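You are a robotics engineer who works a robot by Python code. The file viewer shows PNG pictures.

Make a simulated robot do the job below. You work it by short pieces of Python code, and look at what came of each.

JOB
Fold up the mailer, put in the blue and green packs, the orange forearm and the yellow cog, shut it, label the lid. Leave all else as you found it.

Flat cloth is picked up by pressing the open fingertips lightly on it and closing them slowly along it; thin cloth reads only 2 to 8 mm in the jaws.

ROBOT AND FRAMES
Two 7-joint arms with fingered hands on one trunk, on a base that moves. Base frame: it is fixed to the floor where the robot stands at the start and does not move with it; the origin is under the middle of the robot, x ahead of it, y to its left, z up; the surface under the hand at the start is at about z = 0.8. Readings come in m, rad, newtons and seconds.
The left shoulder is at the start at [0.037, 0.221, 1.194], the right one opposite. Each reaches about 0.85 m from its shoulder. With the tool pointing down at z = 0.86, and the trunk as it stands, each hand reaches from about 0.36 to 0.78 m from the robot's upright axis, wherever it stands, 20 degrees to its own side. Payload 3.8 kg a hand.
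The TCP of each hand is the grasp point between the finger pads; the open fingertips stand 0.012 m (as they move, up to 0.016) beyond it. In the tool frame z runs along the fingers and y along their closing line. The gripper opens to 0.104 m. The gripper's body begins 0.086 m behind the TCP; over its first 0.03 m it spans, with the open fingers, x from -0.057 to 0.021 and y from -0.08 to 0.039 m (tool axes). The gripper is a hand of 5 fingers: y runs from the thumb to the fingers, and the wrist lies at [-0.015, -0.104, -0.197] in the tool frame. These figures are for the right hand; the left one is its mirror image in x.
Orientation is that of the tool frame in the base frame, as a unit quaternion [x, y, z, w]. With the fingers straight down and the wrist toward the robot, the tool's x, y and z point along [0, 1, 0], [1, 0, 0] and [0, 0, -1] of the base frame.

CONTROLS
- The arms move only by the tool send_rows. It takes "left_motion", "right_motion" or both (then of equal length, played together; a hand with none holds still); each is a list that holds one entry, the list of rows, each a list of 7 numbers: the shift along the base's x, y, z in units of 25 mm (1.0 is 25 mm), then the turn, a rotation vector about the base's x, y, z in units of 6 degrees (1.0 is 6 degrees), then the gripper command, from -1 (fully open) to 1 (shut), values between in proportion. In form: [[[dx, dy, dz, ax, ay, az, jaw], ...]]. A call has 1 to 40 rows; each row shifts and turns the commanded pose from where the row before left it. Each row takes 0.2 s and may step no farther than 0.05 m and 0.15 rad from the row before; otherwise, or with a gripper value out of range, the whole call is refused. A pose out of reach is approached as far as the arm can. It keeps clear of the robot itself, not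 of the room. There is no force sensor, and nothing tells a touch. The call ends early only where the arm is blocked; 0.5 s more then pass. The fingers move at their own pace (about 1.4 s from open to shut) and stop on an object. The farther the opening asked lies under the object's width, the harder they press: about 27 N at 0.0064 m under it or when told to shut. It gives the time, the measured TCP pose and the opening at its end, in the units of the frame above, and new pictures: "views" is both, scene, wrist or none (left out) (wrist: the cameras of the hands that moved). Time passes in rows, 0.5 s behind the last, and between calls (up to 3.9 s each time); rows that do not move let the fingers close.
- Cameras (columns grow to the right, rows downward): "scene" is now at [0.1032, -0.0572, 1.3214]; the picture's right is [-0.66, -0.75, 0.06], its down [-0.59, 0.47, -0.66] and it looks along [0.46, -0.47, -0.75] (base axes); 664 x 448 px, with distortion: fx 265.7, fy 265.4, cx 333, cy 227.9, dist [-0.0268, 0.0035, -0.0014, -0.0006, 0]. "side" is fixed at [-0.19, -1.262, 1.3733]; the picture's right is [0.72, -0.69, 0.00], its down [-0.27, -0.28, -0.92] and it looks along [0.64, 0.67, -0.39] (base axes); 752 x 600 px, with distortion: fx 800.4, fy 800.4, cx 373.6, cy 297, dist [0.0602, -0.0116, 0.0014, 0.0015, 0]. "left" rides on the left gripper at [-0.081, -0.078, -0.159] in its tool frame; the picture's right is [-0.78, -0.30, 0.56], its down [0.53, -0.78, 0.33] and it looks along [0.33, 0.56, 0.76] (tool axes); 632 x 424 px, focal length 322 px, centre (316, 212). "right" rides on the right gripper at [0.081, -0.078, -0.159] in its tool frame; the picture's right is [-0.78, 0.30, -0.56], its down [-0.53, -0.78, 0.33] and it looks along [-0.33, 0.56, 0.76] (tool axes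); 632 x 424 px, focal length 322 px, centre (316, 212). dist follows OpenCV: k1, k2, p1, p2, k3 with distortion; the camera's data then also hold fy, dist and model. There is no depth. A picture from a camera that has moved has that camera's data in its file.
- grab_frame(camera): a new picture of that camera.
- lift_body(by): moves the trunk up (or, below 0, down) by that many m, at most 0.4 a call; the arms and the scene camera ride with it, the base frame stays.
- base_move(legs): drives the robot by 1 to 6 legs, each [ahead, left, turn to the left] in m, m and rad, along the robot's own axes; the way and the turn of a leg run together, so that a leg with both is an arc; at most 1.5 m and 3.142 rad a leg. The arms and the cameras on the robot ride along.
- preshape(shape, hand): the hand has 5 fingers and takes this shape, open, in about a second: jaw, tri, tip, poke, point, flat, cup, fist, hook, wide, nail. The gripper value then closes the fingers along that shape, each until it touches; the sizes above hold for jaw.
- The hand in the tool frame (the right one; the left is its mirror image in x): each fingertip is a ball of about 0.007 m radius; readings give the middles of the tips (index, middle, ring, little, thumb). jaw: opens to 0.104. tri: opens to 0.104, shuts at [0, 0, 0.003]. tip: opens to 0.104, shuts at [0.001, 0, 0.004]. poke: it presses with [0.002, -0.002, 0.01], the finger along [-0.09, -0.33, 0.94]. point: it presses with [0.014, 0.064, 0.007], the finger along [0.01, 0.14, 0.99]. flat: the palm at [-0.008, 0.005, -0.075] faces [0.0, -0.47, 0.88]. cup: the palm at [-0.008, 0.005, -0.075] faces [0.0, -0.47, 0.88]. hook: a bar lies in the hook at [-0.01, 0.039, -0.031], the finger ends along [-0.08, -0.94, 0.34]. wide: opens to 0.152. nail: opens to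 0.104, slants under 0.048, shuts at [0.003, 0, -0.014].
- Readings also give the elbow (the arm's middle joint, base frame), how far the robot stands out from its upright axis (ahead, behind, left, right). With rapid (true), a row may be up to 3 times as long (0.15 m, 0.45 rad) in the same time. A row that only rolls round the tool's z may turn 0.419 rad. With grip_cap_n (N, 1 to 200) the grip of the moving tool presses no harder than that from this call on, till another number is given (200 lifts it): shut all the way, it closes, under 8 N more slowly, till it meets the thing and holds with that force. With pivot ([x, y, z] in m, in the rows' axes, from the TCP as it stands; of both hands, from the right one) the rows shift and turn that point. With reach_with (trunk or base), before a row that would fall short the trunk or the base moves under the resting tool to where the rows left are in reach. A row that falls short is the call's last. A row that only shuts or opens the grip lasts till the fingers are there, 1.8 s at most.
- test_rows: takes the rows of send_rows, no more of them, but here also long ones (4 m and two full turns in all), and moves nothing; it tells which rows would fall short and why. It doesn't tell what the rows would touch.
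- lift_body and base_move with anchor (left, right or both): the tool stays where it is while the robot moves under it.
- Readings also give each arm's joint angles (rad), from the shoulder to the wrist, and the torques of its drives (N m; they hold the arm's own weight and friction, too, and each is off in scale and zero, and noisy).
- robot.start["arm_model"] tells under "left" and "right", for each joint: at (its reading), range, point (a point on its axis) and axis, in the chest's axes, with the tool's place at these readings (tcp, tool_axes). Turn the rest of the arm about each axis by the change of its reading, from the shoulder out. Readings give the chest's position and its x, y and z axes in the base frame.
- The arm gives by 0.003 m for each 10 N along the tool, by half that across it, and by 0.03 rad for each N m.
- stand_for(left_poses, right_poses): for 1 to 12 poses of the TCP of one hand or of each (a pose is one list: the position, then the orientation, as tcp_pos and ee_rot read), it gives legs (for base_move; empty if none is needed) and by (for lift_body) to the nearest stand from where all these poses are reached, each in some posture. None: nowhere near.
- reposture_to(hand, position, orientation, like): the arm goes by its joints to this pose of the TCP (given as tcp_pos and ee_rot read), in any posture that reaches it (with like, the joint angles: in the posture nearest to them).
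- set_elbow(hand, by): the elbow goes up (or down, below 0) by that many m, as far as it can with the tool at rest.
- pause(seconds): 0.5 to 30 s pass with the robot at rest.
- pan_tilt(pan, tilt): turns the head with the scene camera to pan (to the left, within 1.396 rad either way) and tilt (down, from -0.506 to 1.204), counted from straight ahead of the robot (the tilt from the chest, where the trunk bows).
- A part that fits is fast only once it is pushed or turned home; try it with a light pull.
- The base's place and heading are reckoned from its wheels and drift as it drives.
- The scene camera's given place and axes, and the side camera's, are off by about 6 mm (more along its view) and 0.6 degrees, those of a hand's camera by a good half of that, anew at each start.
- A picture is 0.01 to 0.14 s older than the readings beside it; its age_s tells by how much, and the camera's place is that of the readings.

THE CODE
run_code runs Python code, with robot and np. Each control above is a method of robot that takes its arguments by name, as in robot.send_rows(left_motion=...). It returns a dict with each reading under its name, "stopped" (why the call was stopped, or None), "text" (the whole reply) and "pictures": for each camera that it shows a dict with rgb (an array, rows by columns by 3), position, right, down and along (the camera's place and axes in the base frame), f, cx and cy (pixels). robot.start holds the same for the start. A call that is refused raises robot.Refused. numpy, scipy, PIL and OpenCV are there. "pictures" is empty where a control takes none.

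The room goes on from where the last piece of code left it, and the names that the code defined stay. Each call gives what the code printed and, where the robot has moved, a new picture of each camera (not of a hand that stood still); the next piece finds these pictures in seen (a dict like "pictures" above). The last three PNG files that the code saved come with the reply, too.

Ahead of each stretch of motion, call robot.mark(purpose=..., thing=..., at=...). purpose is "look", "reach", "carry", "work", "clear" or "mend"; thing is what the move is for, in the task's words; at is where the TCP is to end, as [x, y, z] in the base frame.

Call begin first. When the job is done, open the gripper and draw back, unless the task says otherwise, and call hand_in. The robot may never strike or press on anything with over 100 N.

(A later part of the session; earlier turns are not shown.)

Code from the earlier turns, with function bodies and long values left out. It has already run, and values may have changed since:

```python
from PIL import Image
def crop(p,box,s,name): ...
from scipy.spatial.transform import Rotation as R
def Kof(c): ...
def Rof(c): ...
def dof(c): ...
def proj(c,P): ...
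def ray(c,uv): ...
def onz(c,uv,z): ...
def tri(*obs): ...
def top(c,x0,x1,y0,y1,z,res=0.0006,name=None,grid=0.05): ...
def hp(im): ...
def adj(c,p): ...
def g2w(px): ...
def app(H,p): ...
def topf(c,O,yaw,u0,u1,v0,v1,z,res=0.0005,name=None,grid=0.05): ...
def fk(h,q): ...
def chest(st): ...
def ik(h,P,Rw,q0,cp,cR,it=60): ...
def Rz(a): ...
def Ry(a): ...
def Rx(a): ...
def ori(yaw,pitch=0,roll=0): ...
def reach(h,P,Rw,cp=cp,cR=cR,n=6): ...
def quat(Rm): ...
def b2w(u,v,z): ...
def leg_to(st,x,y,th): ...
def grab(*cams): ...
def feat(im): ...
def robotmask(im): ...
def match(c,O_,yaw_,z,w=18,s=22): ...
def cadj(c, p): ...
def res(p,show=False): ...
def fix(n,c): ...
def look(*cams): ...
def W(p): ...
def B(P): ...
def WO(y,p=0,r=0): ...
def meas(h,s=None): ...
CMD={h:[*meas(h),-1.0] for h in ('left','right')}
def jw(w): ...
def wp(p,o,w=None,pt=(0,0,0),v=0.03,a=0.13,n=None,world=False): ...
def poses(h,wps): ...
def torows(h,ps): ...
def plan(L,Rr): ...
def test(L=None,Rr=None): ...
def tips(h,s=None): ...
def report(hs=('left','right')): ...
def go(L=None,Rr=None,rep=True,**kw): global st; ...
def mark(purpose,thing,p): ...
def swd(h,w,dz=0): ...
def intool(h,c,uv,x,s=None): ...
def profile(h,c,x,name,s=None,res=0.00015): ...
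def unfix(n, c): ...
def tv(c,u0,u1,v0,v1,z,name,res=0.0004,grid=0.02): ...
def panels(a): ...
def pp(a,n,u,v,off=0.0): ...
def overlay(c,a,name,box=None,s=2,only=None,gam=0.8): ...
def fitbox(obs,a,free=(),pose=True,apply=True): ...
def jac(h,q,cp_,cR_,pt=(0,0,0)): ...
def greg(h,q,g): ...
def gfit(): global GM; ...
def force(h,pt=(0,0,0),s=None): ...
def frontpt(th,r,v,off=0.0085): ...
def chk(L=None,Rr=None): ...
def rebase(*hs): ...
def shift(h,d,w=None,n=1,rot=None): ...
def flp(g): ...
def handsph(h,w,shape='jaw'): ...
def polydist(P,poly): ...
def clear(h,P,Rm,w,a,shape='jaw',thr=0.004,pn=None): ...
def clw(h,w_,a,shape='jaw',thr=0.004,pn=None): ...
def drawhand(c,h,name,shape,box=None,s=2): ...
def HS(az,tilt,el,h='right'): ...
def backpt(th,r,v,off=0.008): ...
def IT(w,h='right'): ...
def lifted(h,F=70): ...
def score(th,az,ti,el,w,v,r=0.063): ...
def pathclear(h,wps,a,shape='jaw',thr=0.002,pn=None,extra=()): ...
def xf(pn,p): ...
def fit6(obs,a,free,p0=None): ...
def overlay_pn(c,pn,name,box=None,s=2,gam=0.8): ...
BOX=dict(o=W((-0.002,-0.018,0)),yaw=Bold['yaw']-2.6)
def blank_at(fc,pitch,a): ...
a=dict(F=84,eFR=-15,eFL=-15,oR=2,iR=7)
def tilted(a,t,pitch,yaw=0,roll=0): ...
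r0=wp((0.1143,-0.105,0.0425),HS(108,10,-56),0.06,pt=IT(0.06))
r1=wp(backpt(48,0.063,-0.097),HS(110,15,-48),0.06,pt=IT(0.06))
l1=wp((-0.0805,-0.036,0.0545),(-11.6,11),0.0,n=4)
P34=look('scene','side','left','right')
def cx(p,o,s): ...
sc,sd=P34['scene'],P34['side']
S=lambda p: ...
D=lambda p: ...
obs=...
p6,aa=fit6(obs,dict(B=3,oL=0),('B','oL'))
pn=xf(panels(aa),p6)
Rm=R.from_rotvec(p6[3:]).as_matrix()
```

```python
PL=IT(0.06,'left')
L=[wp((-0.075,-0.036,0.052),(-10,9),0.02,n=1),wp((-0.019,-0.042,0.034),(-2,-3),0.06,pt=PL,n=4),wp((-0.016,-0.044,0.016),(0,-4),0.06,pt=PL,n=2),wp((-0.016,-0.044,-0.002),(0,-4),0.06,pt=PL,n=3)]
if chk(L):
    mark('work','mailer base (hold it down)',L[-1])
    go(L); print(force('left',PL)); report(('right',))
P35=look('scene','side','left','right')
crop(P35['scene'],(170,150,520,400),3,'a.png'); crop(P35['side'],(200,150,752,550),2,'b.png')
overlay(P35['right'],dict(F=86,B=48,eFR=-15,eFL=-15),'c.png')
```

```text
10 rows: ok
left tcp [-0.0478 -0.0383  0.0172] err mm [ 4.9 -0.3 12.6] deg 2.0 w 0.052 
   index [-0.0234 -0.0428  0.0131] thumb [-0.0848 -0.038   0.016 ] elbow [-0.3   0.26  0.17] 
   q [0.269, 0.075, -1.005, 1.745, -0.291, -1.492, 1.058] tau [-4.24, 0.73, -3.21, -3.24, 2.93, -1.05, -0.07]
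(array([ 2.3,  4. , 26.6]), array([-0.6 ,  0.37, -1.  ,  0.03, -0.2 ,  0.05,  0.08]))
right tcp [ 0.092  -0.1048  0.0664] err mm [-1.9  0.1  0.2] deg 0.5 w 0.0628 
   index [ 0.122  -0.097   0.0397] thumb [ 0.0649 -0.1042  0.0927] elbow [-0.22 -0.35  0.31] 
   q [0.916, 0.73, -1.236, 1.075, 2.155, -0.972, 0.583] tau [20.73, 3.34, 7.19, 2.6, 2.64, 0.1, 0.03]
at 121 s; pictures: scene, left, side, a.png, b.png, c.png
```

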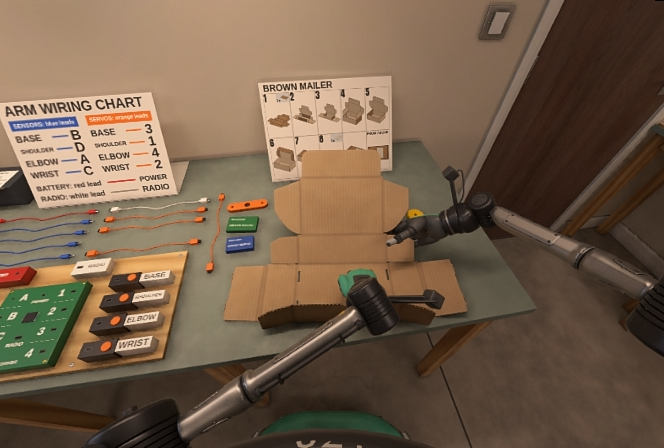

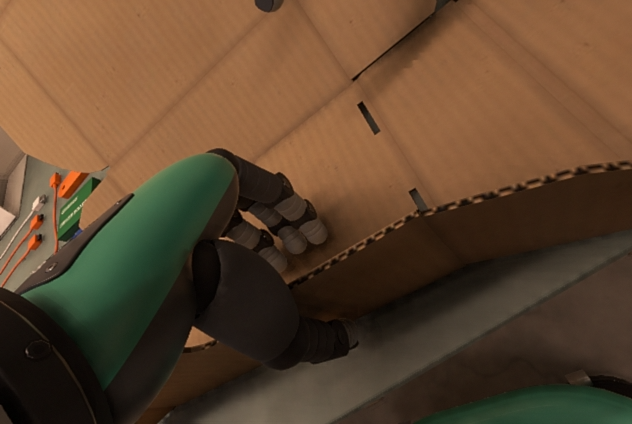

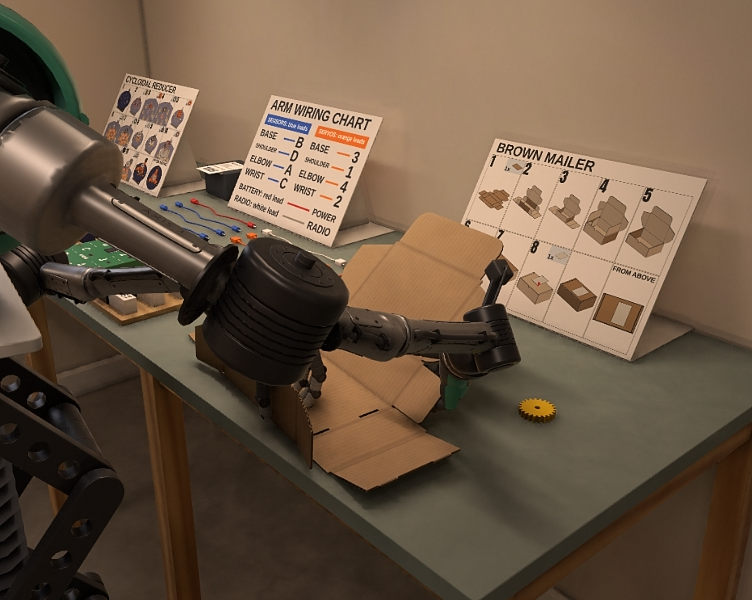

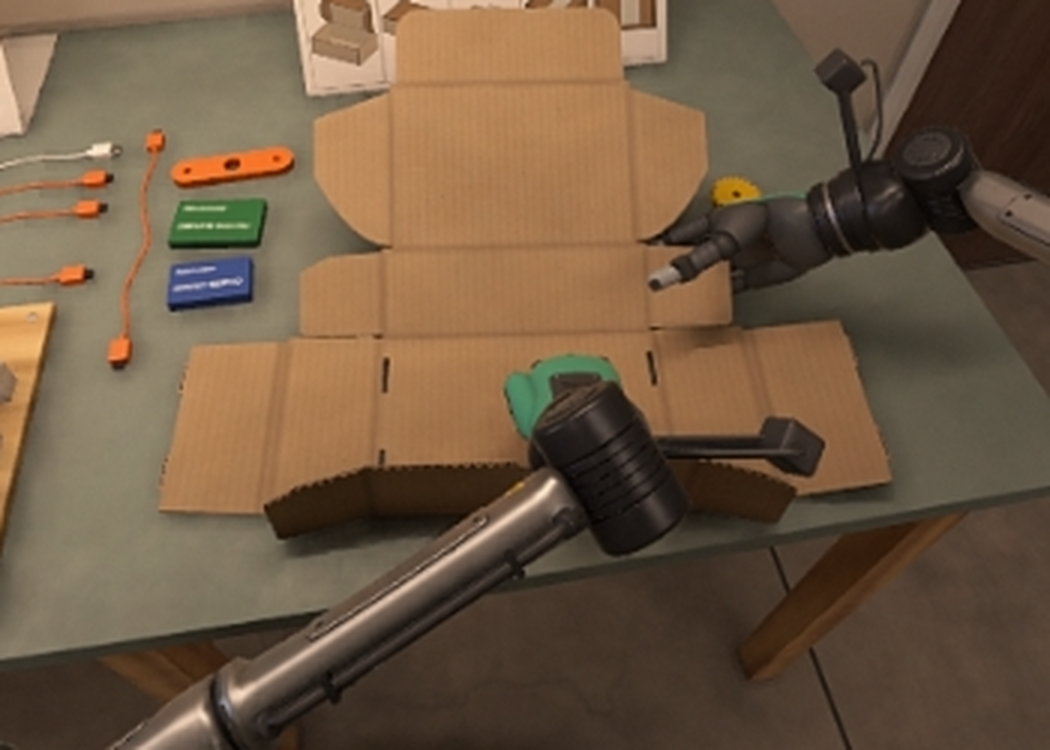

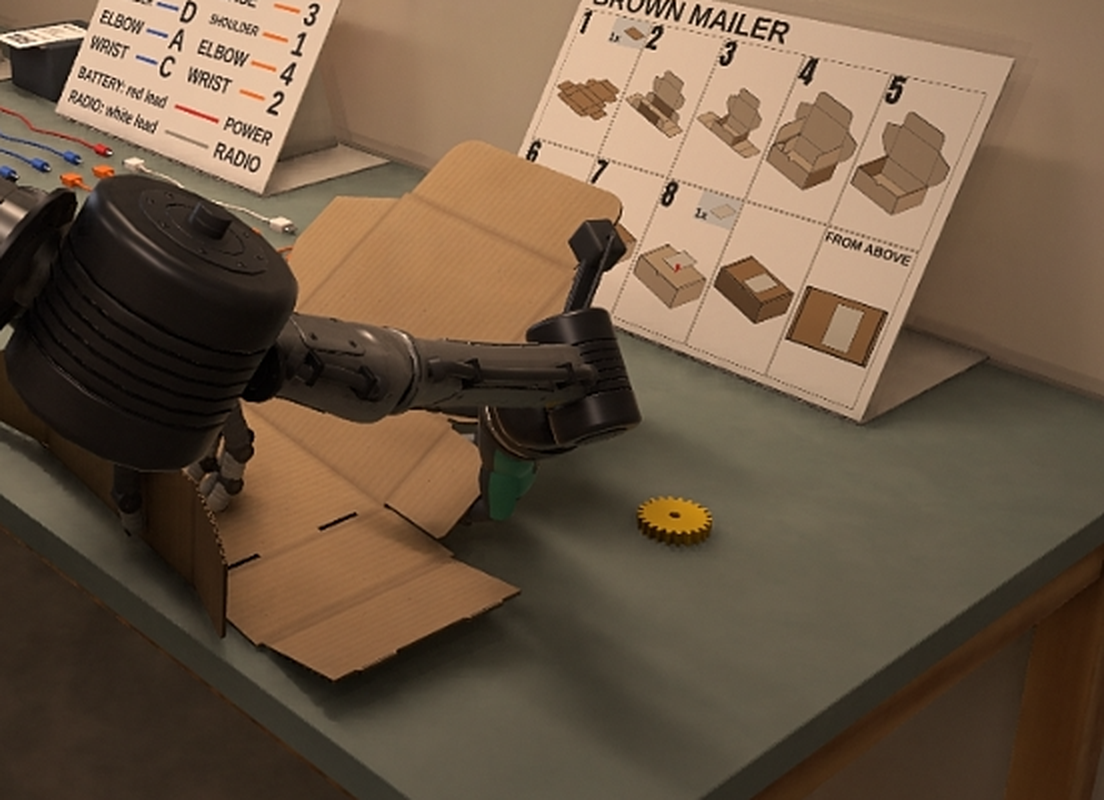

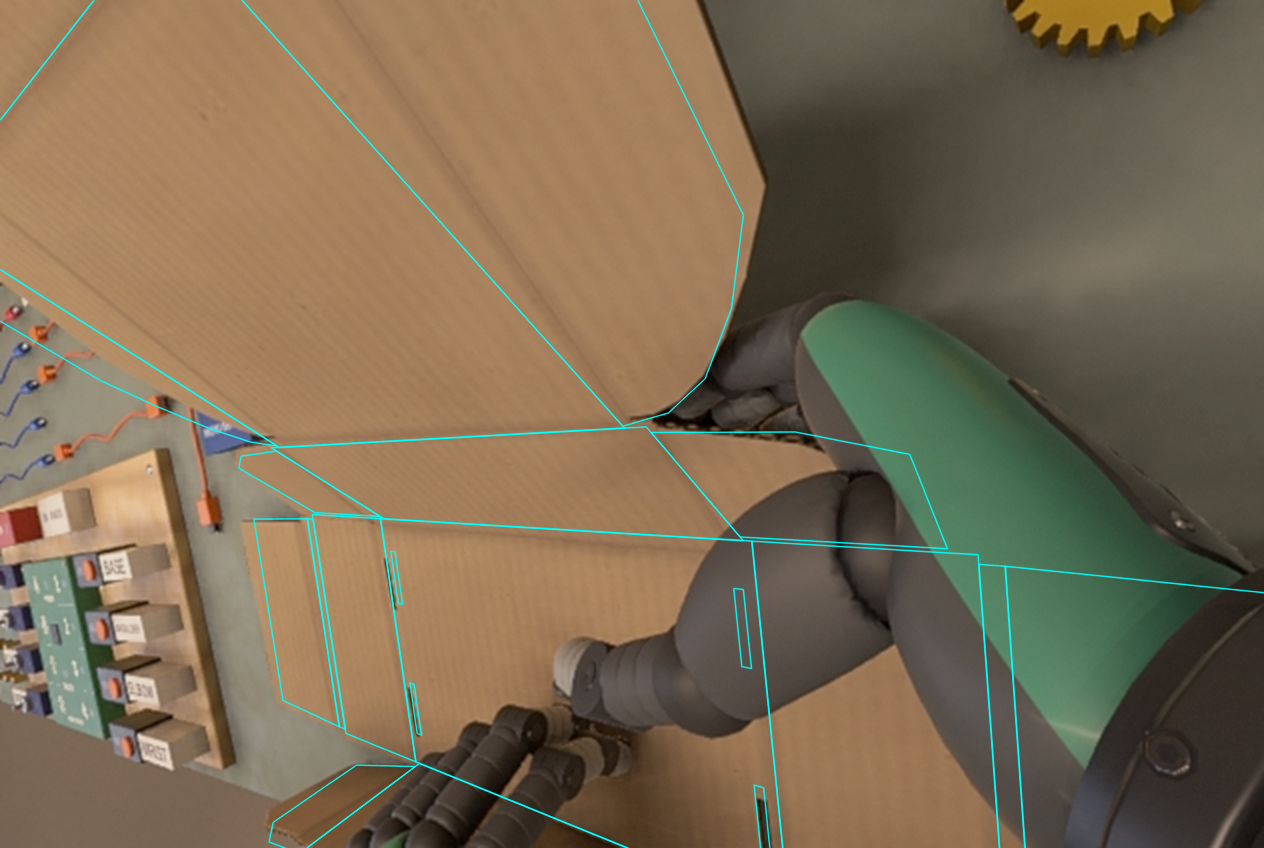

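```python
sc,sd,lc=P35['scene'],P35['side'],P35['left']
obs=[(sc,S((386,358)),'base',0.055,0.109),(sc,S((384,392)),'base',0.024,0.109),(sc,S((382,450)),'base',-0.024,0.109),(sc,S((650,352)),'base',0.055,-0.109),(sc,S((654,385)),'base',0.024,-0.109),
(sc,S((192,348)),'iL',0.068,0.272),(sc,S((160,511)),'iL',-0.068,0.272),(sc,S((388,247)),'B',0.149,0.105),(sc,S((640,242)),'B',0.149,-0.105),(sc,S((393,84)),'lid',0.293,0.103),(sc,S((627,81)),'lid',0.293,-0.103),
(sd,D((356,514)),'base',0.055,-0.109),(sd,D((320,528)),'base',0.024,-0.109),(sd,D((259,557)),'base',-0.024,-0.109),(sd,D((521,592)),'iR',0.068,-0.272),(sd,D((334,680)),'iR',-0.068,-0.272),(sd,D((453,554)),'oR',0.074,-0.191),(sd,D((385,505)),'base',0.074,-0.115),
(lc,(361,103),'base',0.055,-0.109),(lc,(378,133),'base',0.024,-0.109),(lc,(413,190),'base',-0.024,-0.109)]
p6,aa=fit6(obs,dict(B=43,oL=0,oR=2,iR=7,lid=-3),('B','oL','oR','iR','lid'))
pn=xf(panels(aa),p6); print(pn['base'].round(4)); print(tips('left')); print(tips('right')); print(force('right',IT(0.06)))
crop(sd,(330,330,560,500),5,'b.png')
```

```text
t [-0.001   0.0009  0.0057] rot [ 1.1 -4.3 -0.8] {'B': 37.5, 'oL': -1.0, 'oR': 5.1, 'iR': 9.2, 'lid': -7.7} res [0.3 0.5 0.1 1.1 1.  0.5 1.2 1.3 1.6 0.2 1.2 1.5 2.8 1.6 0.5 0.9 1.6 3.2 3.9 1.8 1.5]
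[[-0.0763 -0.1146 -0.0012]
 [-0.0734  0.1184  0.0034]
 [ 0.0742  0.1163  0.0145]
 [ 0.0712 -0.1166  0.0099]]
[[-0.0234 -0.0428  0.0131]
 [-0.0187 -0.0268  0.0137]
 [-0.0229 -0.01    0.0155]
 [-0.0203  0.0049  0.0277]
 [-0.0848 -0.038   0.016 ]]
[[ 0.122  -0.097   0.0397]
 [ 0.1107 -0.104   0.0308]
 [ 0.1007 -0.1147  0.0216]
 [ 0.0953 -0.1322  0.0131]
 [ 0.0649 -0.1042  0.0927]]
(array([-0.2, -0.6, -8.6]), array([ 1.92,  0.17, -2.62, -0.84,  0.33,  0.  ,  0.14]))
at 121 s; pictures: b.png
```

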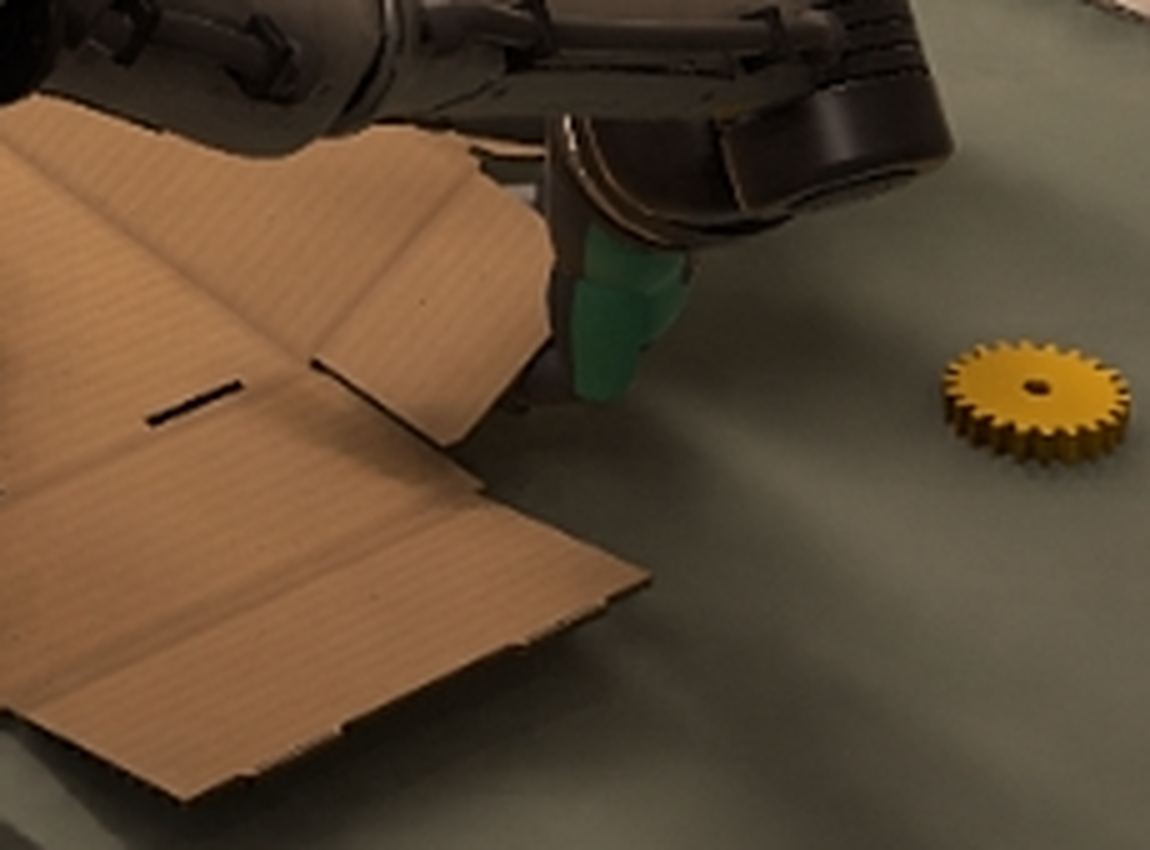

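```python
BOX['o']=W((-0.001,0.001,0)); BOX['yaw']+=-0.7
def hh(hl,hr):
    (Pl,Rl,wl),(Pr,Rr_,wr)=hl,hr
    Cl,rl,nl=handsph('left',wl); Cr,rr,nr=handsph('right',wr)
    d=np.linalg.norm((Pl+Cl@Rl.T)[:,None]-(Pr+Cr@Rr_.T)[None],axis=2)-rl[:,None]-rr[None]
    i,j=np.unravel_index(d.argmin(),d.shape); return round(d.min()*1000),str(nl[i]),str(nr[j])
def wpose(w): return (w['P']-w['R']@w['pt'],w['R'],(1-w['j'])/2*0.104)
Lnow=(*meas('left'),0.055)
tab=[(50,112,17,-34,0.055),(60,112,20,-20,0.048),(75,112,24,-3,0.04),(90,110,28,12,0.035),(105,108,33,27,0.03),(120,105,38,42,0.027),(132,103,42,52,0.025),(140,102,42,58,0.025)]
SW=[]
for th,az,ti,el,w in tab:
    w_=wp(backpt(th,0.062,-0.092),HS(az,ti,el),w,pt=IT(w)); SW.append(w_)
    a=dict(F=86,B=th,eFR=-15,eFL=-15,oR=2,iR=7,lid=-3,eBR=5 if th<100 else 0)
    print(th,swd('right',w_),hh(Lnow,wpose(w_)),clw('right',w_,a,thr=0.007)); print('     L',clear('left',*Lnow,a,thr=0.005))
chk(None,SW)
```

```text
50 0.567 (75, 'index', 'thumb_tip') {('table', 'little'): 4, ('table', 'little_tip'): 2, ('B', 'ring_tip'): 6, ('B', 'index'): 4, ('B', 'index_tip'): 0, ('B', 'middle_tip'): 3, ('lid', 'index'): 6, ('lid', 'index_tip'): 6, ('eBR', 'ring_tip'): 7, ('eBR', 'index'): 6, ('flR', 'index'): 4}
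     L {('table', 'middle_tip'): 4, ('F', 'thumb'): -6, ('F', 'thumb_tip'): -3}
60 0.566 (72, 'index', 'thumb_tip') {('table', 'little_tip'): 6, ('B', 'index'): 5, ('B', 'index_tip'): 0, ('B', 'middle_tip'): 5, ('lid', 'index'): 6, ('lid', 'index_tip'): 6, ('flR', 'index'): 7}
     L {('table', 'middle_tip'): 4, ('F', 'thumb'): -6, ('F', 'thumb_tip'): -3}
75 0.571 (71, 'index', 'thumb_tip') {('B', 'index'): 6, ('B', 'index_tip'): 0, ('B', 'middle_tip'): 6, ('lid', 'index_tip'): 6}
     L {('table', 'middle_tip'): 4, ('F', 'thumb'): -6, ('F', 'thumb_tip'): -3}
90 0.571 (68, 'index', 'thumb_tip') {('B', 'middle_tip'): 6, ('B', 'index_tip'): 0, ('lid', 'index_tip'): 7}
     L {('table', 'middle_tip'): 4, ('F', 'thumb'): -6, ('F', 'thumb_tip'): -3}
105 0.573 (67, 'index', 'thumb_tip') {('B', 'middle_tip'): 6, ('B', 'index_tip'): 0}
     L {('table', 'middle_tip'): 4, ('F', 'thumb'): -6, ('F', 'thumb_tip'): -3}
120 0.574 (55, 'index', 'index_tip') {('B', 'middle_tip'): 6, ('B', 'index_tip'): 0, ('eBR', 'thumb'): 0}
     L {('table', 'middle_tip'): 4, ('F', 'thumb'): -6, ('F', 'thumb_tip'): -3}
132 0.573 (47, 'index', 'index_tip') {('B', 'middle_tip'): 5, ('B', 'index_tip'): 0, ('eBR', 'thumb'): -7, ('eBR', 'thumb_tip'): 7}
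     L {('table', 'middle_tip'): 4, ('F', 'thumb'): -6, ('F', 'thumb_tip'): -3, ('lid', 'index'): -7, ('lid', 'little'): -11, ('lid', 'palm0'): -13, ('lid', 'wrist'): 0, ('lid', 'ring'): -7, ('lid', 'palm1'): -13, ('lid', 'middle'): -6, ('lid', 'palm2'): -12, ('tuck', 'wrist'): -11}
140 0.581 (44, 'index', 'index_tip') {('B', 'middle_tip'): 4, ('B', 'index_tip'): 0, ('eBR', 'thumb'): -9, ('eBR', 'thumb_tip'): 7}
     L {('table', 'middle_tip'): 4, ('F', 'thumb'): -6, ('F', 'thumb_tip'): -3, ('lid', 'index'): -9, ('lid', 'little'): -6, ('lid', 'palm0'): -23, ('lid', 'wrist'): -17, ('lid', 'ring'): -9, ('lid', 'palm1'): -22, ('lid', 'middle'): -8, ('lid', 'palm2'): -22, ('lid', 'thumb'): -6, ('tuck', 'palm0'): -13, ('tuck', 'wrist'): -37, ('tuck', 'palm1'): -13, ('tuck', 'cam'): -13, ('tuck', 'palm2'): -13}
17 rows: ok
at 121 s; pictures: scene, side
```

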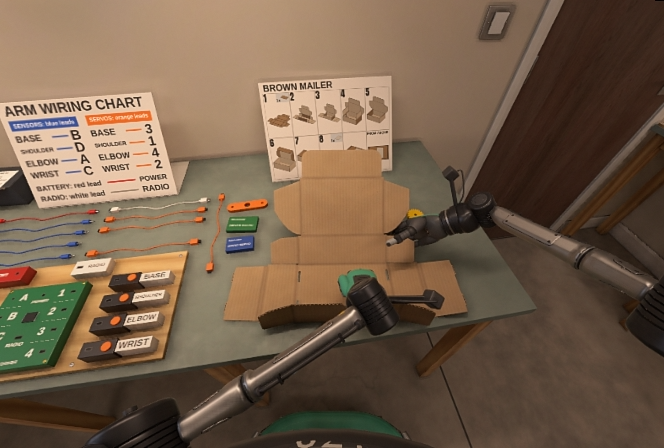

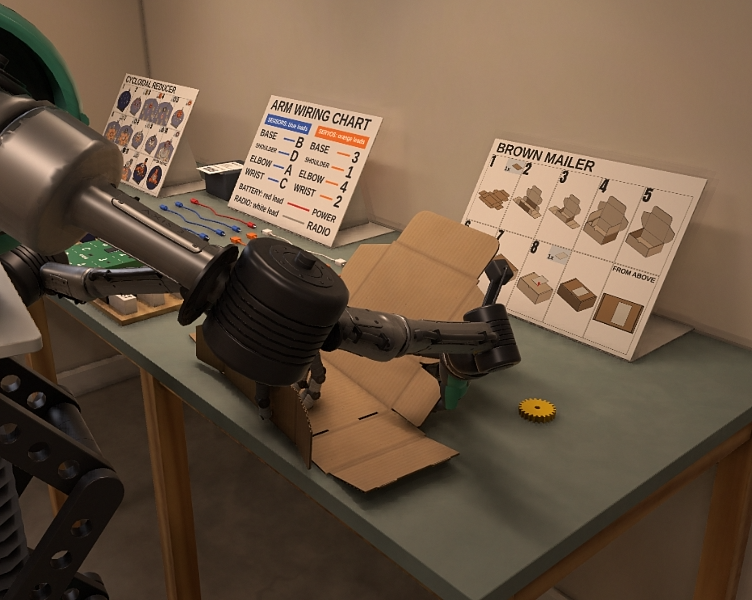

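```python
R1=[wp(backpt(54,0.063,-0.094),HS(112,18,-32),0.055,pt=IT(0.055),n=2)]+SW[2:4]
R1[1]['n']=4
mark('work','back wall',R1[-1])
go(None,R1); report(('left',)); print(force('left',PL),force('right',IT(0.035)))
P36=look('scene','side','left','right')
a=dict(F=90,B=88,eFR=-15,eFL=-15,oR=2,iR=7,lid=-2)
overlay(P36['scene'],a,'a.png',(170,120,520,400),3); overlay(P36['side'],a,'b.png',(200,150,752,550),2); overlay(P36['left'],a,'c.png')
```

```text
right tcp [ 0.0629 -0.1081  0.0582] err mm [-0.7 -0.2  3. ] deg 0.5 w 0.0316 
   index [ 0.0821 -0.0921  0.0658] thumb [ 0.0477 -0.1138  0.0539] elbow [-0.26 -0.34  0.26] 
   q [0.578, 0.663, -0.806, 1.033, 2.393, -1.049, -0.756] tau [12.48, 4.78, 3.12, 2.68, 0.93, -1.45, -0.05]
left tcp [-0.0468 -0.0413  0.0145] err mm [ 4.3 -1.7  9.9] deg 1.3 w 0.0461 
   index [-0.0228 -0.0461  0.0095] thumb [-0.0858 -0.0419  0.0136] elbow [-0.3   0.26  0.17] 
   q [0.269, 0.075, -1.005, 1.735, -0.284, -1.489, 1.054] tau [-1.06, 0.07, -0.91, -0.86, 1.9, -1.08, -0.05]
(array([ 2.1,  1. , 19.4]), array([-0.23,  0.24, -0.24,  0.1 , -0.05,  0.02,  0.03])) (array([ 4.2, -0.2, -0.7]), array([ 1.35, -0.22, -0.82, -0.81,  0.03, -0.06, -0.06]))
at 123 s; pictures: scene, right, side, a.png, b.png, c.png
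```

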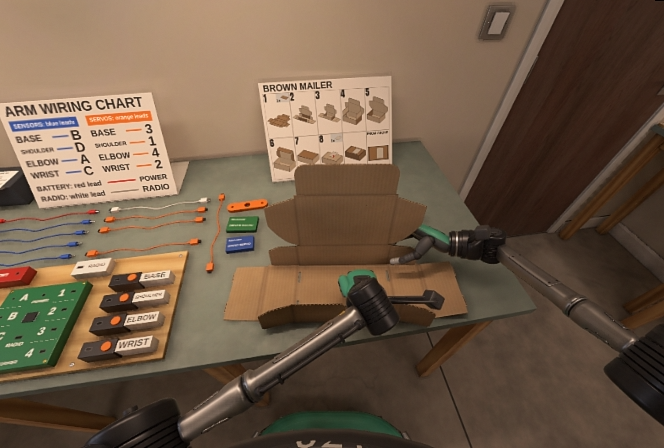

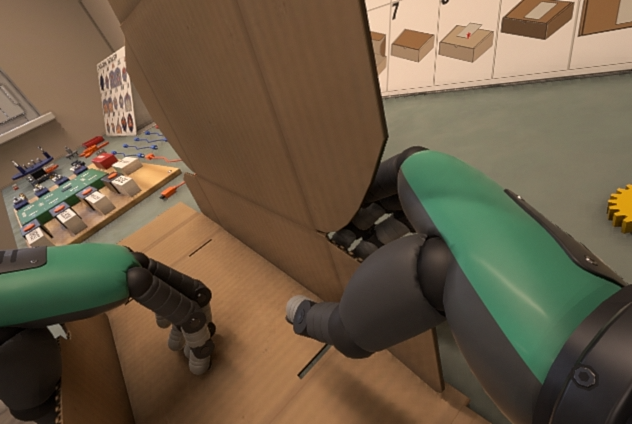

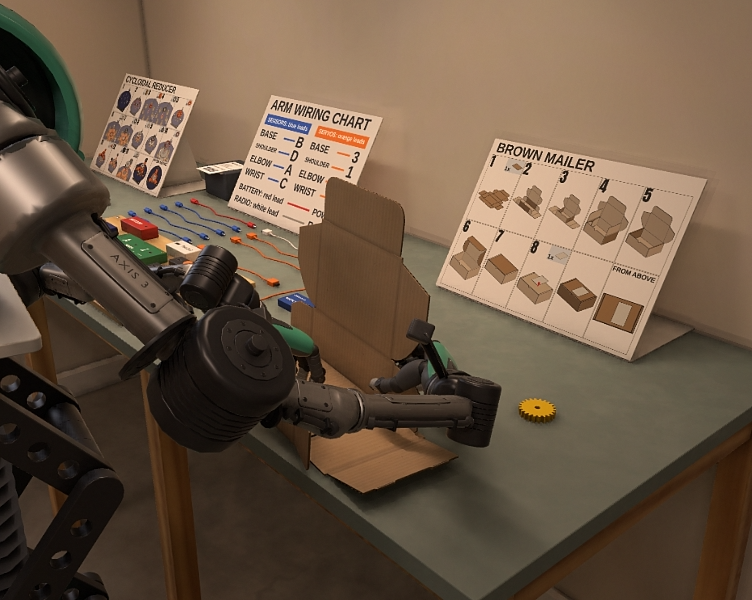

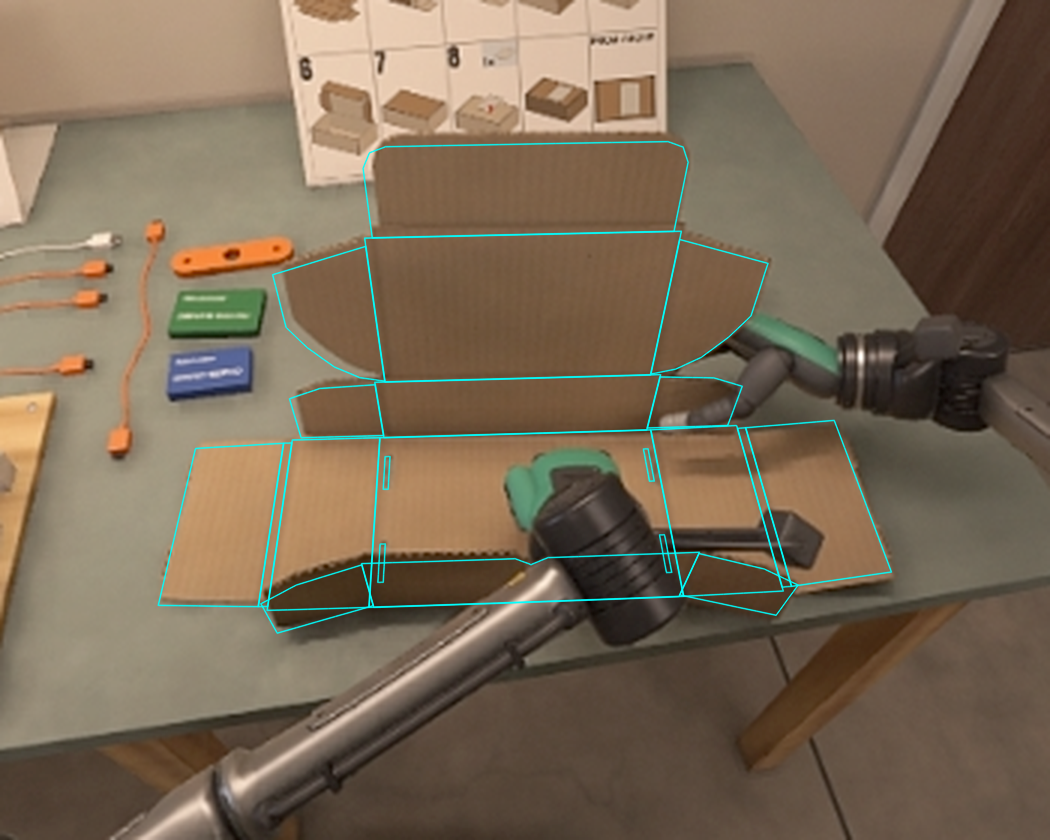

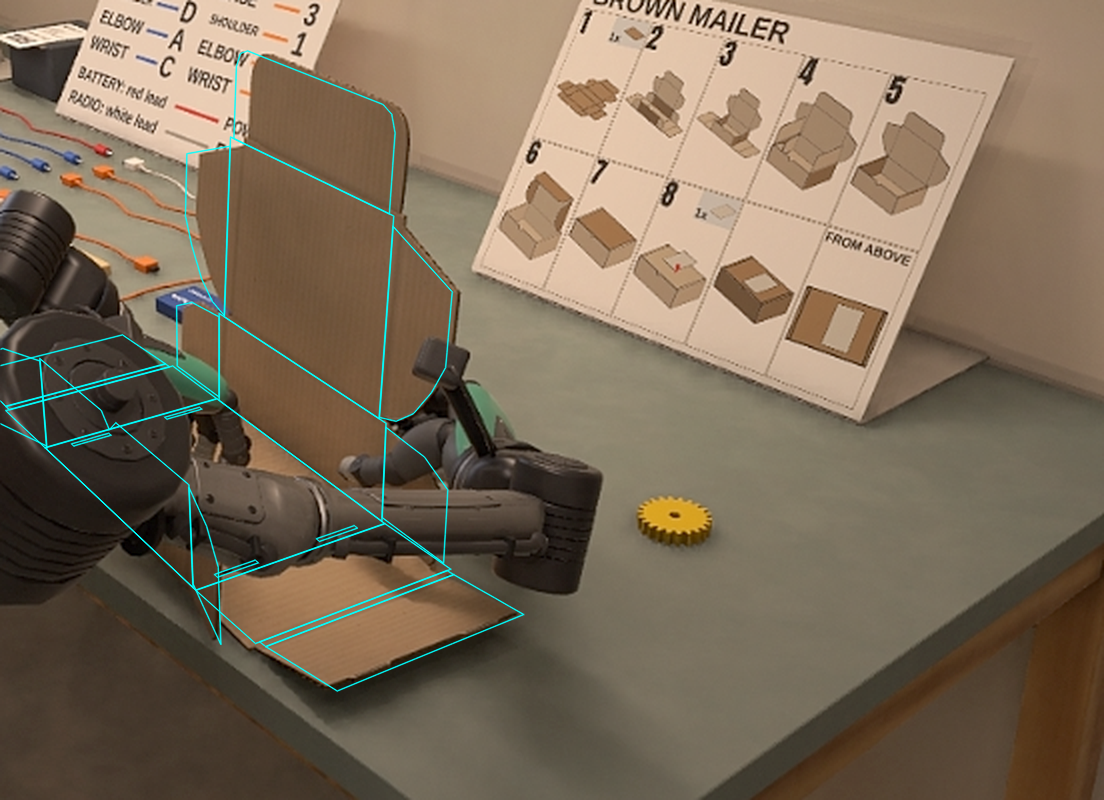

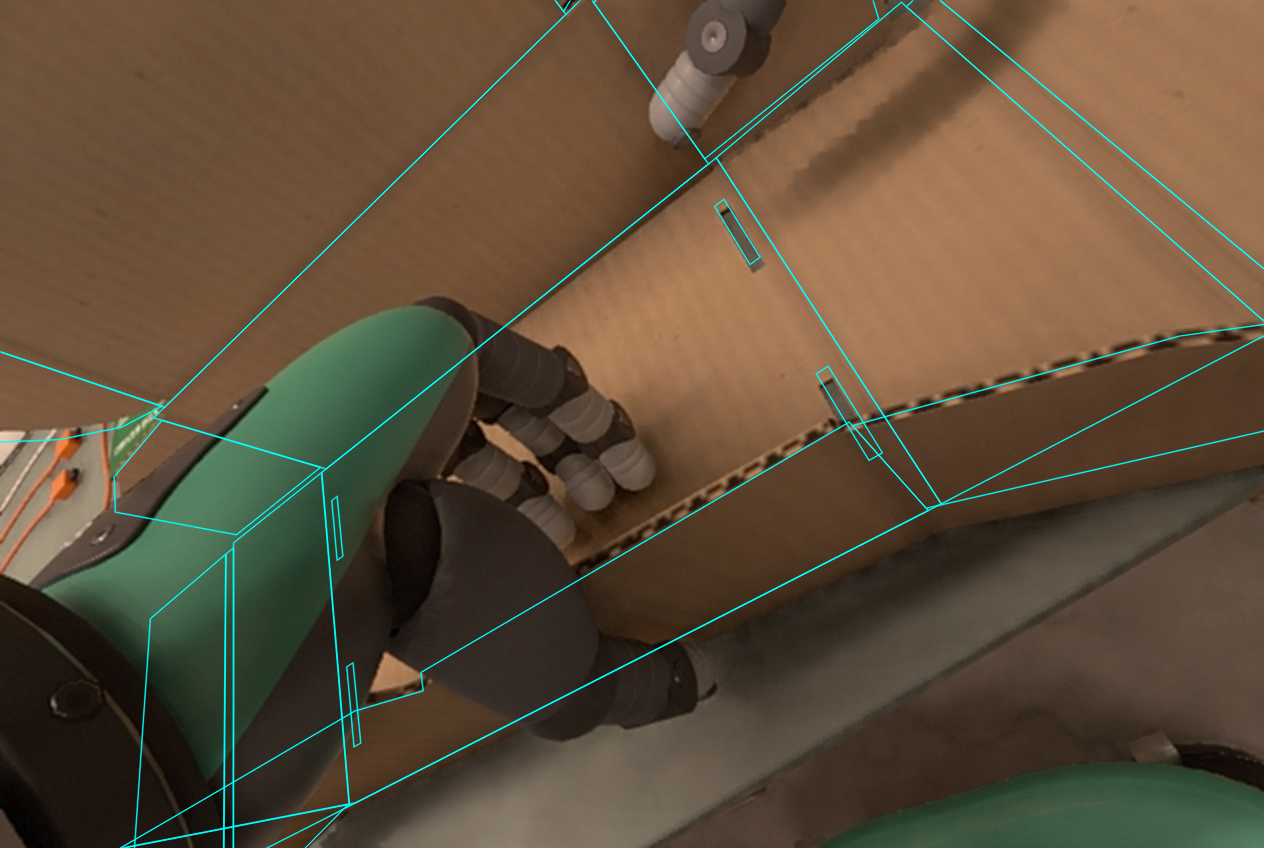

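```python
R2=[]
for th,az,ti,el,w in [(105,108,33,27,0.033),(120,105,38,42,0.032),(132,103,42,52,0.03),(140,102,42,58,0.028)]:
    R2.append(wp(backpt(th,0.060,-0.092),HS(az,ti,el),w,pt=IT(w)))
mark('work','back wall',R2[-1])
go(None,R2); report(('left',)); print(force('left',PL),force('right',IT(0.03)))
P37=look('scene','side','left','right')
a=dict(F=92,B=136,eFR=-15,eFL=-15,oR=2,iR=7,lid=-15)
overlay(P37['scene'],a,'a.png',(170,120,520,400),3); overlay(P37['side'],a,'b.png',(200,150,752,550),2); overlay(P37['left'],a,'c.png')
```

```text
right tcp [ 0.0321 -0.1103  0.0386] err mm [ 1.3 -0.4  5.8] deg 0.8 w 0.0242 
   index [ 0.0366 -0.0921  0.0525] thumb [ 0.0269 -0.1162  0.0317] elbow [-0.26 -0.33  0.24] 
   q [0.546, 0.597, -0.712, 0.946, 2.36, -1.319, -1.536] tau [8.77, 4.3, 1.09, 1.42, -0.72, -1.63, -0.05]
left tcp [-0.0472 -0.0414  0.0145] err mm [ 3.9 -1.8  9.9] deg 1.4 w 0.0459 
   index [-0.0232 -0.0462  0.0096] thumb [-0.0862 -0.042   0.0135] elbow [-0.3   0.26  0.17] 
   q [0.269, 0.075, -1.005, 1.738, -0.286, -1.491, 1.056] tau [-1.01, 0.16, -0.63, -0.17, 1.71, -1.0, -0.03]
(array([ 2.1,  0.7, 18.1]), array([-0.67,  0.54, -0.17,  0.34, -0.06,  0.06,  0.04])) (array([ 6.7, -0.6,  5.2]), array([ 1.63, -0.73,  0.23, -0.5 , -0.21, -0.13, -0.07]))
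at 126 s; pictures: scene, right, side, a.png, b.png, c.png
```

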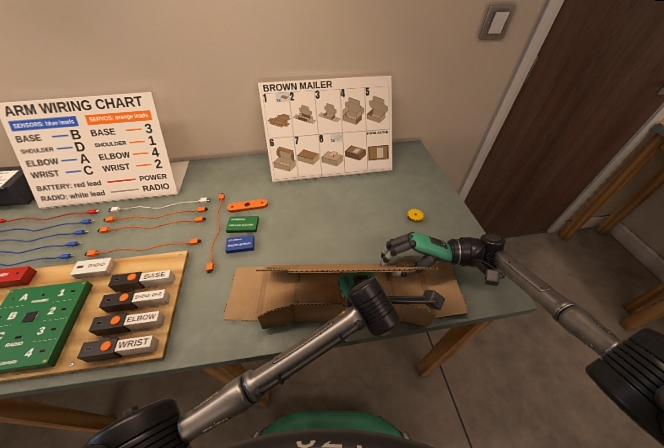

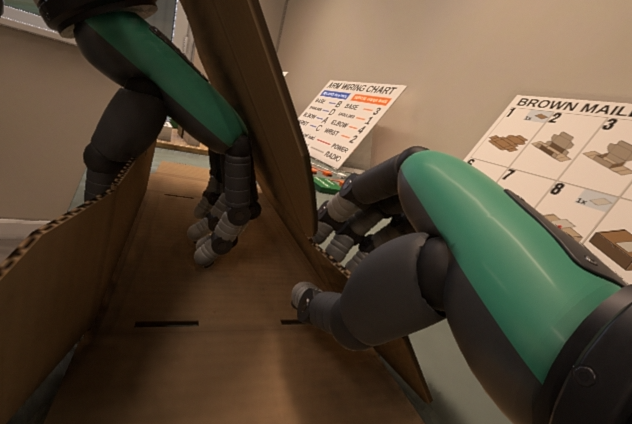

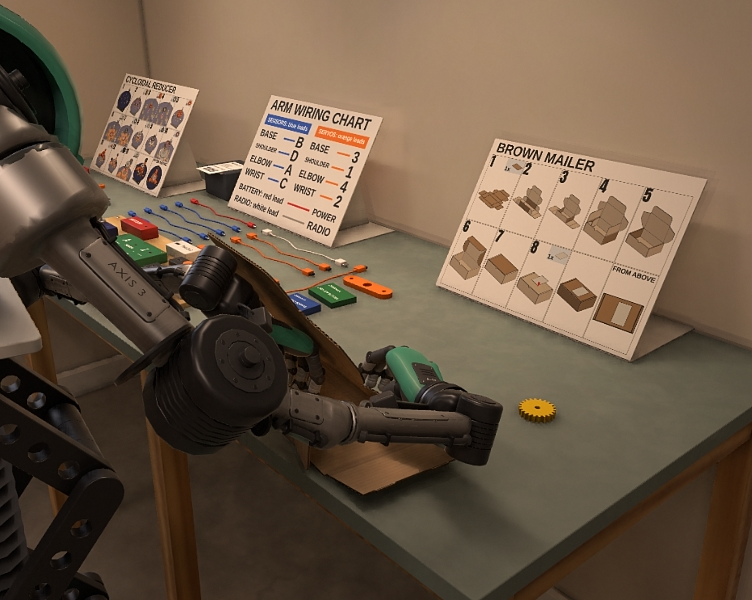

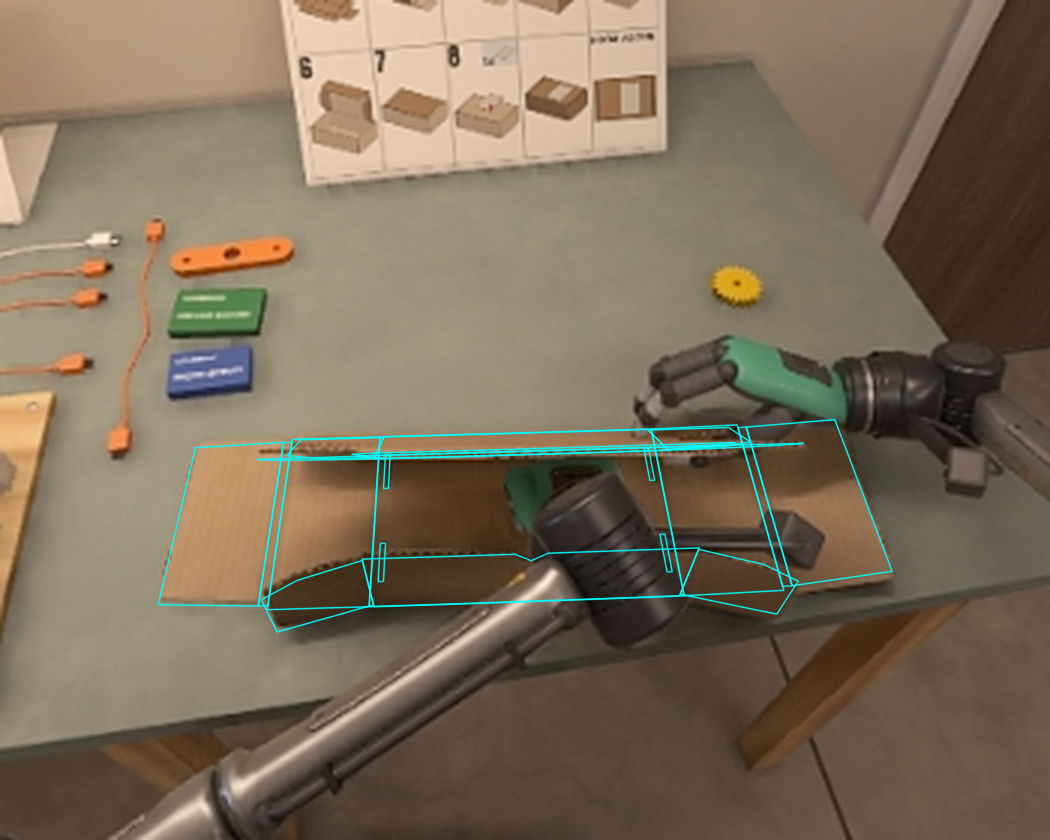

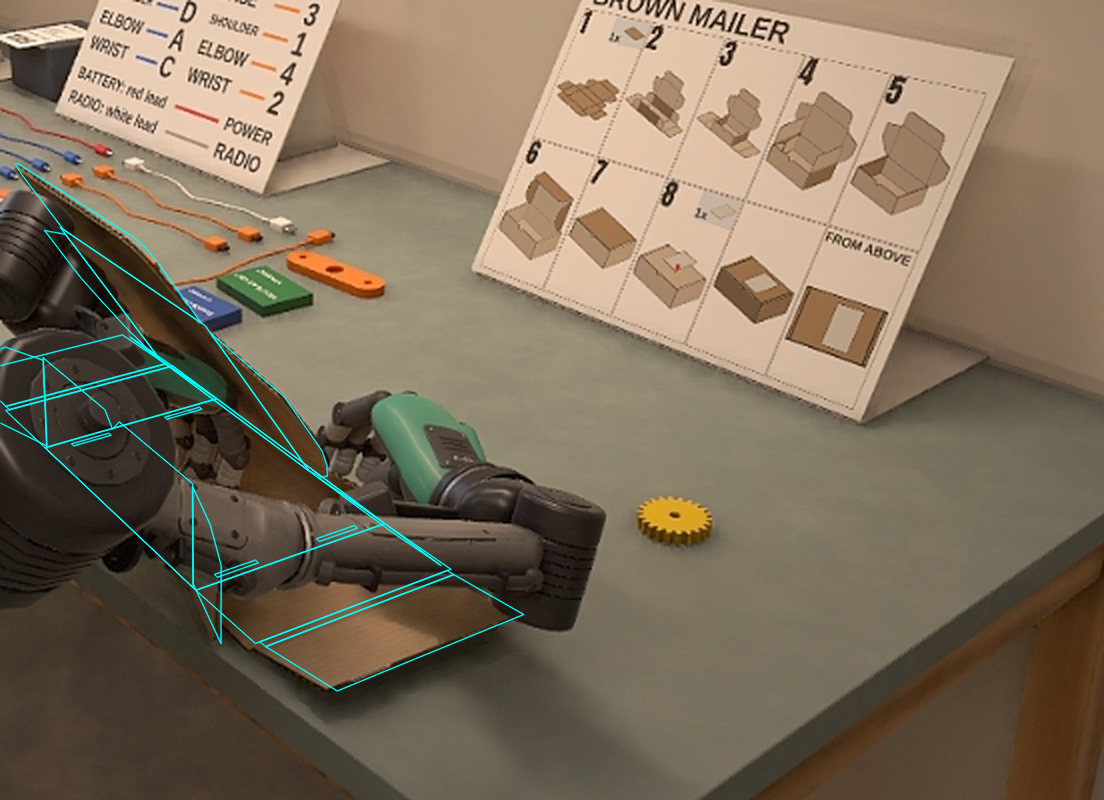

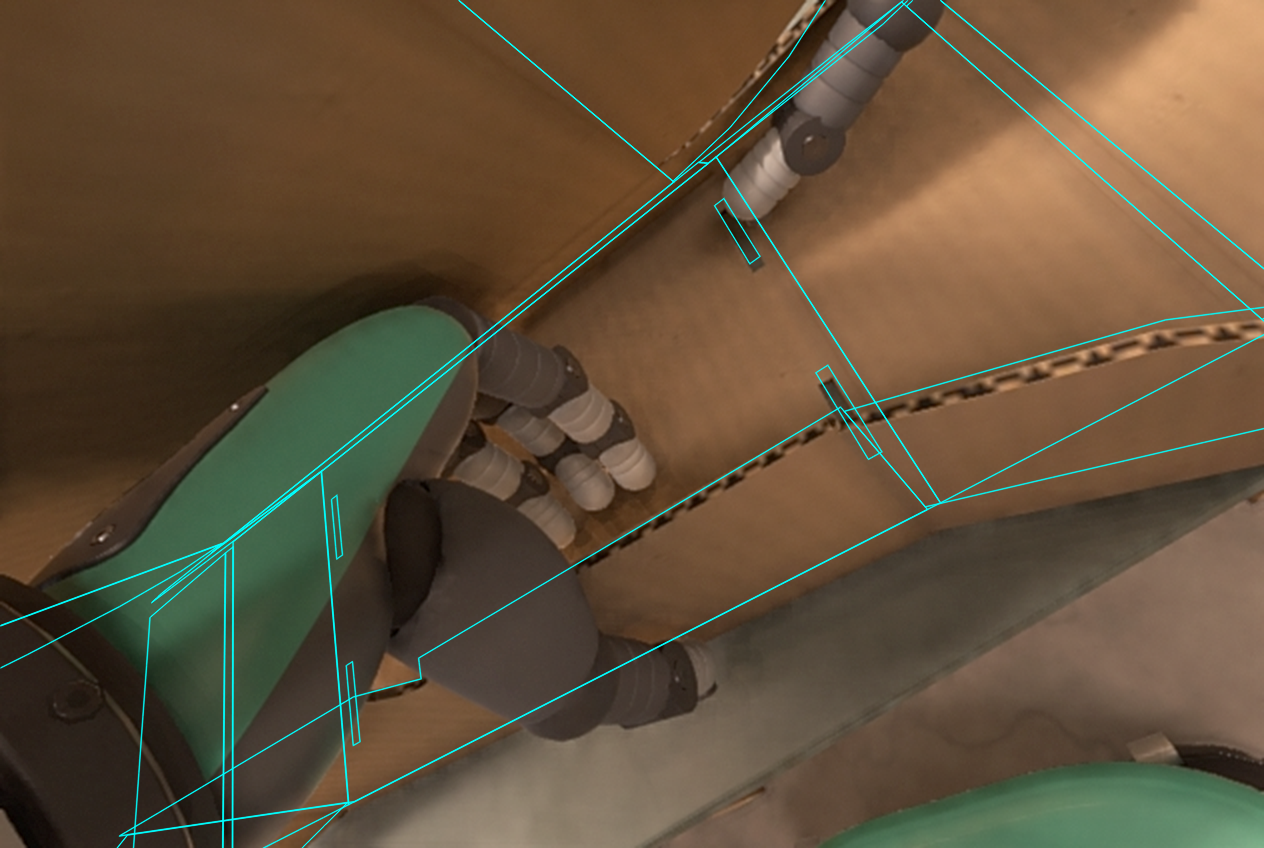

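```python
def earpt(n,th,e,r,rho,off=0.008):
    T=panels({n[1]:th,n:e})['T'+n]; su=1 if n[1]=='B' else -1; sv=1 if n[2]=='L' else -1
    return (T@np.array([su*(0.074+r),sv*(0.113+rho),0.001-off,1]))[:3]
Lopen=wp((-0.016,-0.044,-0.002),(0,-4),0.08,pt=IT(0.08,'left'))
Lp=(Lnow[0]+Rz(BOX['yaw'])@[-0.01,0,0.001],Lnow[1],0.075)
base=dict(F=78,B=62,eFR=-15,eFL=-15,eBR=-3,eBL=-3,oR=2,iR=7,lid=-6)
def show(h,w_,a,other,thr=0.006,tag=''):
    hd=hh(other,wpose(w_)) if h=='right' else hh(wpose(w_),other)
    print(tag,B(w_['P']).round(3),swd(h,w_),hd,{k[0]+':'+k[1]:v for k,v in clw(h,w_,a,thr=thr).items()})
EB=[]
for th,e,r,rho,az,ti,el,w in [(63,0,0.052,0.045,104,26,-12,0.06),(66,30,0.05,0.048,100,30,-10,0.06),(65,60,0.047,0.05,92,35,-10,0.055),(62,90,0.044,0.05,82,40,-10,0.05),(56,120,0.041,0.05,72,44,-12,0.045),(50,148,0.038,0.05,64,46,-15,0.04)]:
    w_=wp(earpt('eBR',th,e,r,rho),HS(az,ti,el),w,pt=IT(w)); EB.append(w_); show('right',w_,dict(base,B=th,eBR=e),Lp,tag=e)
EF=[]
for th,e,r,rho,az,ti,el,w in [(78,-25,0.05,0.052,60,35,10,0.06),(80,15,0.05,0.052,65,35,10,0.06),(80,55,0.05,0.052,70,35,10,0.06),(78,90,0.05,0.052,75,35,10,0.07),(76,120,0.05,0.052,80,35,10,0.07),(76,150,0.05,0.052,85,35,10,0.07)]:
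    w_=wp(earpt('eFR',th,e,r,rho),HS(az,ti,el),w,pt=IT(w)); EF.append(w_); show('right',w_,dict(base,F=th,eBR=68,eFR=e),Lp,tag=e)
```

```text
0 [ 0.105 -0.158  0.044] 0.549 (119, 'index', 'thumb_tip') {'table:little_tip': 0, 'eBR:index': 3, 'eBR:index_tip': 0, 'eBR:middle_tip': 5}
30 [ 0.079 -0.159  0.054] 0.505 (110, 'index', 'thumb_tip') {'eBR:index_tip': 0}
60 [ 0.058 -0.145  0.06 ] 0.447 (84, 'index', 'thumb_tip') {'eBR:index_tip': 0}
90 [ 0.051 -0.121  0.063] 0.399 (48, 'index', 'thumb_tip') {'eBR:index_tip': 0}
120 [ 0.058 -0.095  0.061] 0.379 (6, 'cam', 'wrist') {'eBR:index_tip': 0}
148 [ 0.073 -0.075  0.052] 0.39 (-27, 'cam', 'wrist') {'eBR:middle_tip': 4, 'eBR:index_tip': 0}
-25 [-0.113 -0.157  0.044] 0.349 (98, 'cam', 'index') {'eFR:index': -3, 'eFR:index_tip': -2, 'eFR:ring_tip': 3, 'eFR:middle_tip': -1, 'eFR:middle': -2}
15 [-0.077 -0.165  0.051] 0.362 (93, 'cam', 'cam') {'eFR:index': 4, 'eFR:index_tip': 0}
55 [-0.045 -0.149  0.057] 0.373 (66, 'cam', 'cam') {'eFR:index_tip': 0}
90 [-0.034 -0.121  0.061] 0.376 (47, 'cam', 'cam') {'eFR:index_tip': 1}
120 [-0.039 -0.094  0.061] 0.377 (37, 'cam', 'cam') {'eFR:index_tip': 0}
150 [-0.054 -0.072  0.057] 0.378 (36, 'index', 'index_tip') {'eFR:middle_tip': 4, 'eFR:index_tip': 0}
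at 126 s; pictures: none, as the robot has not moved
```

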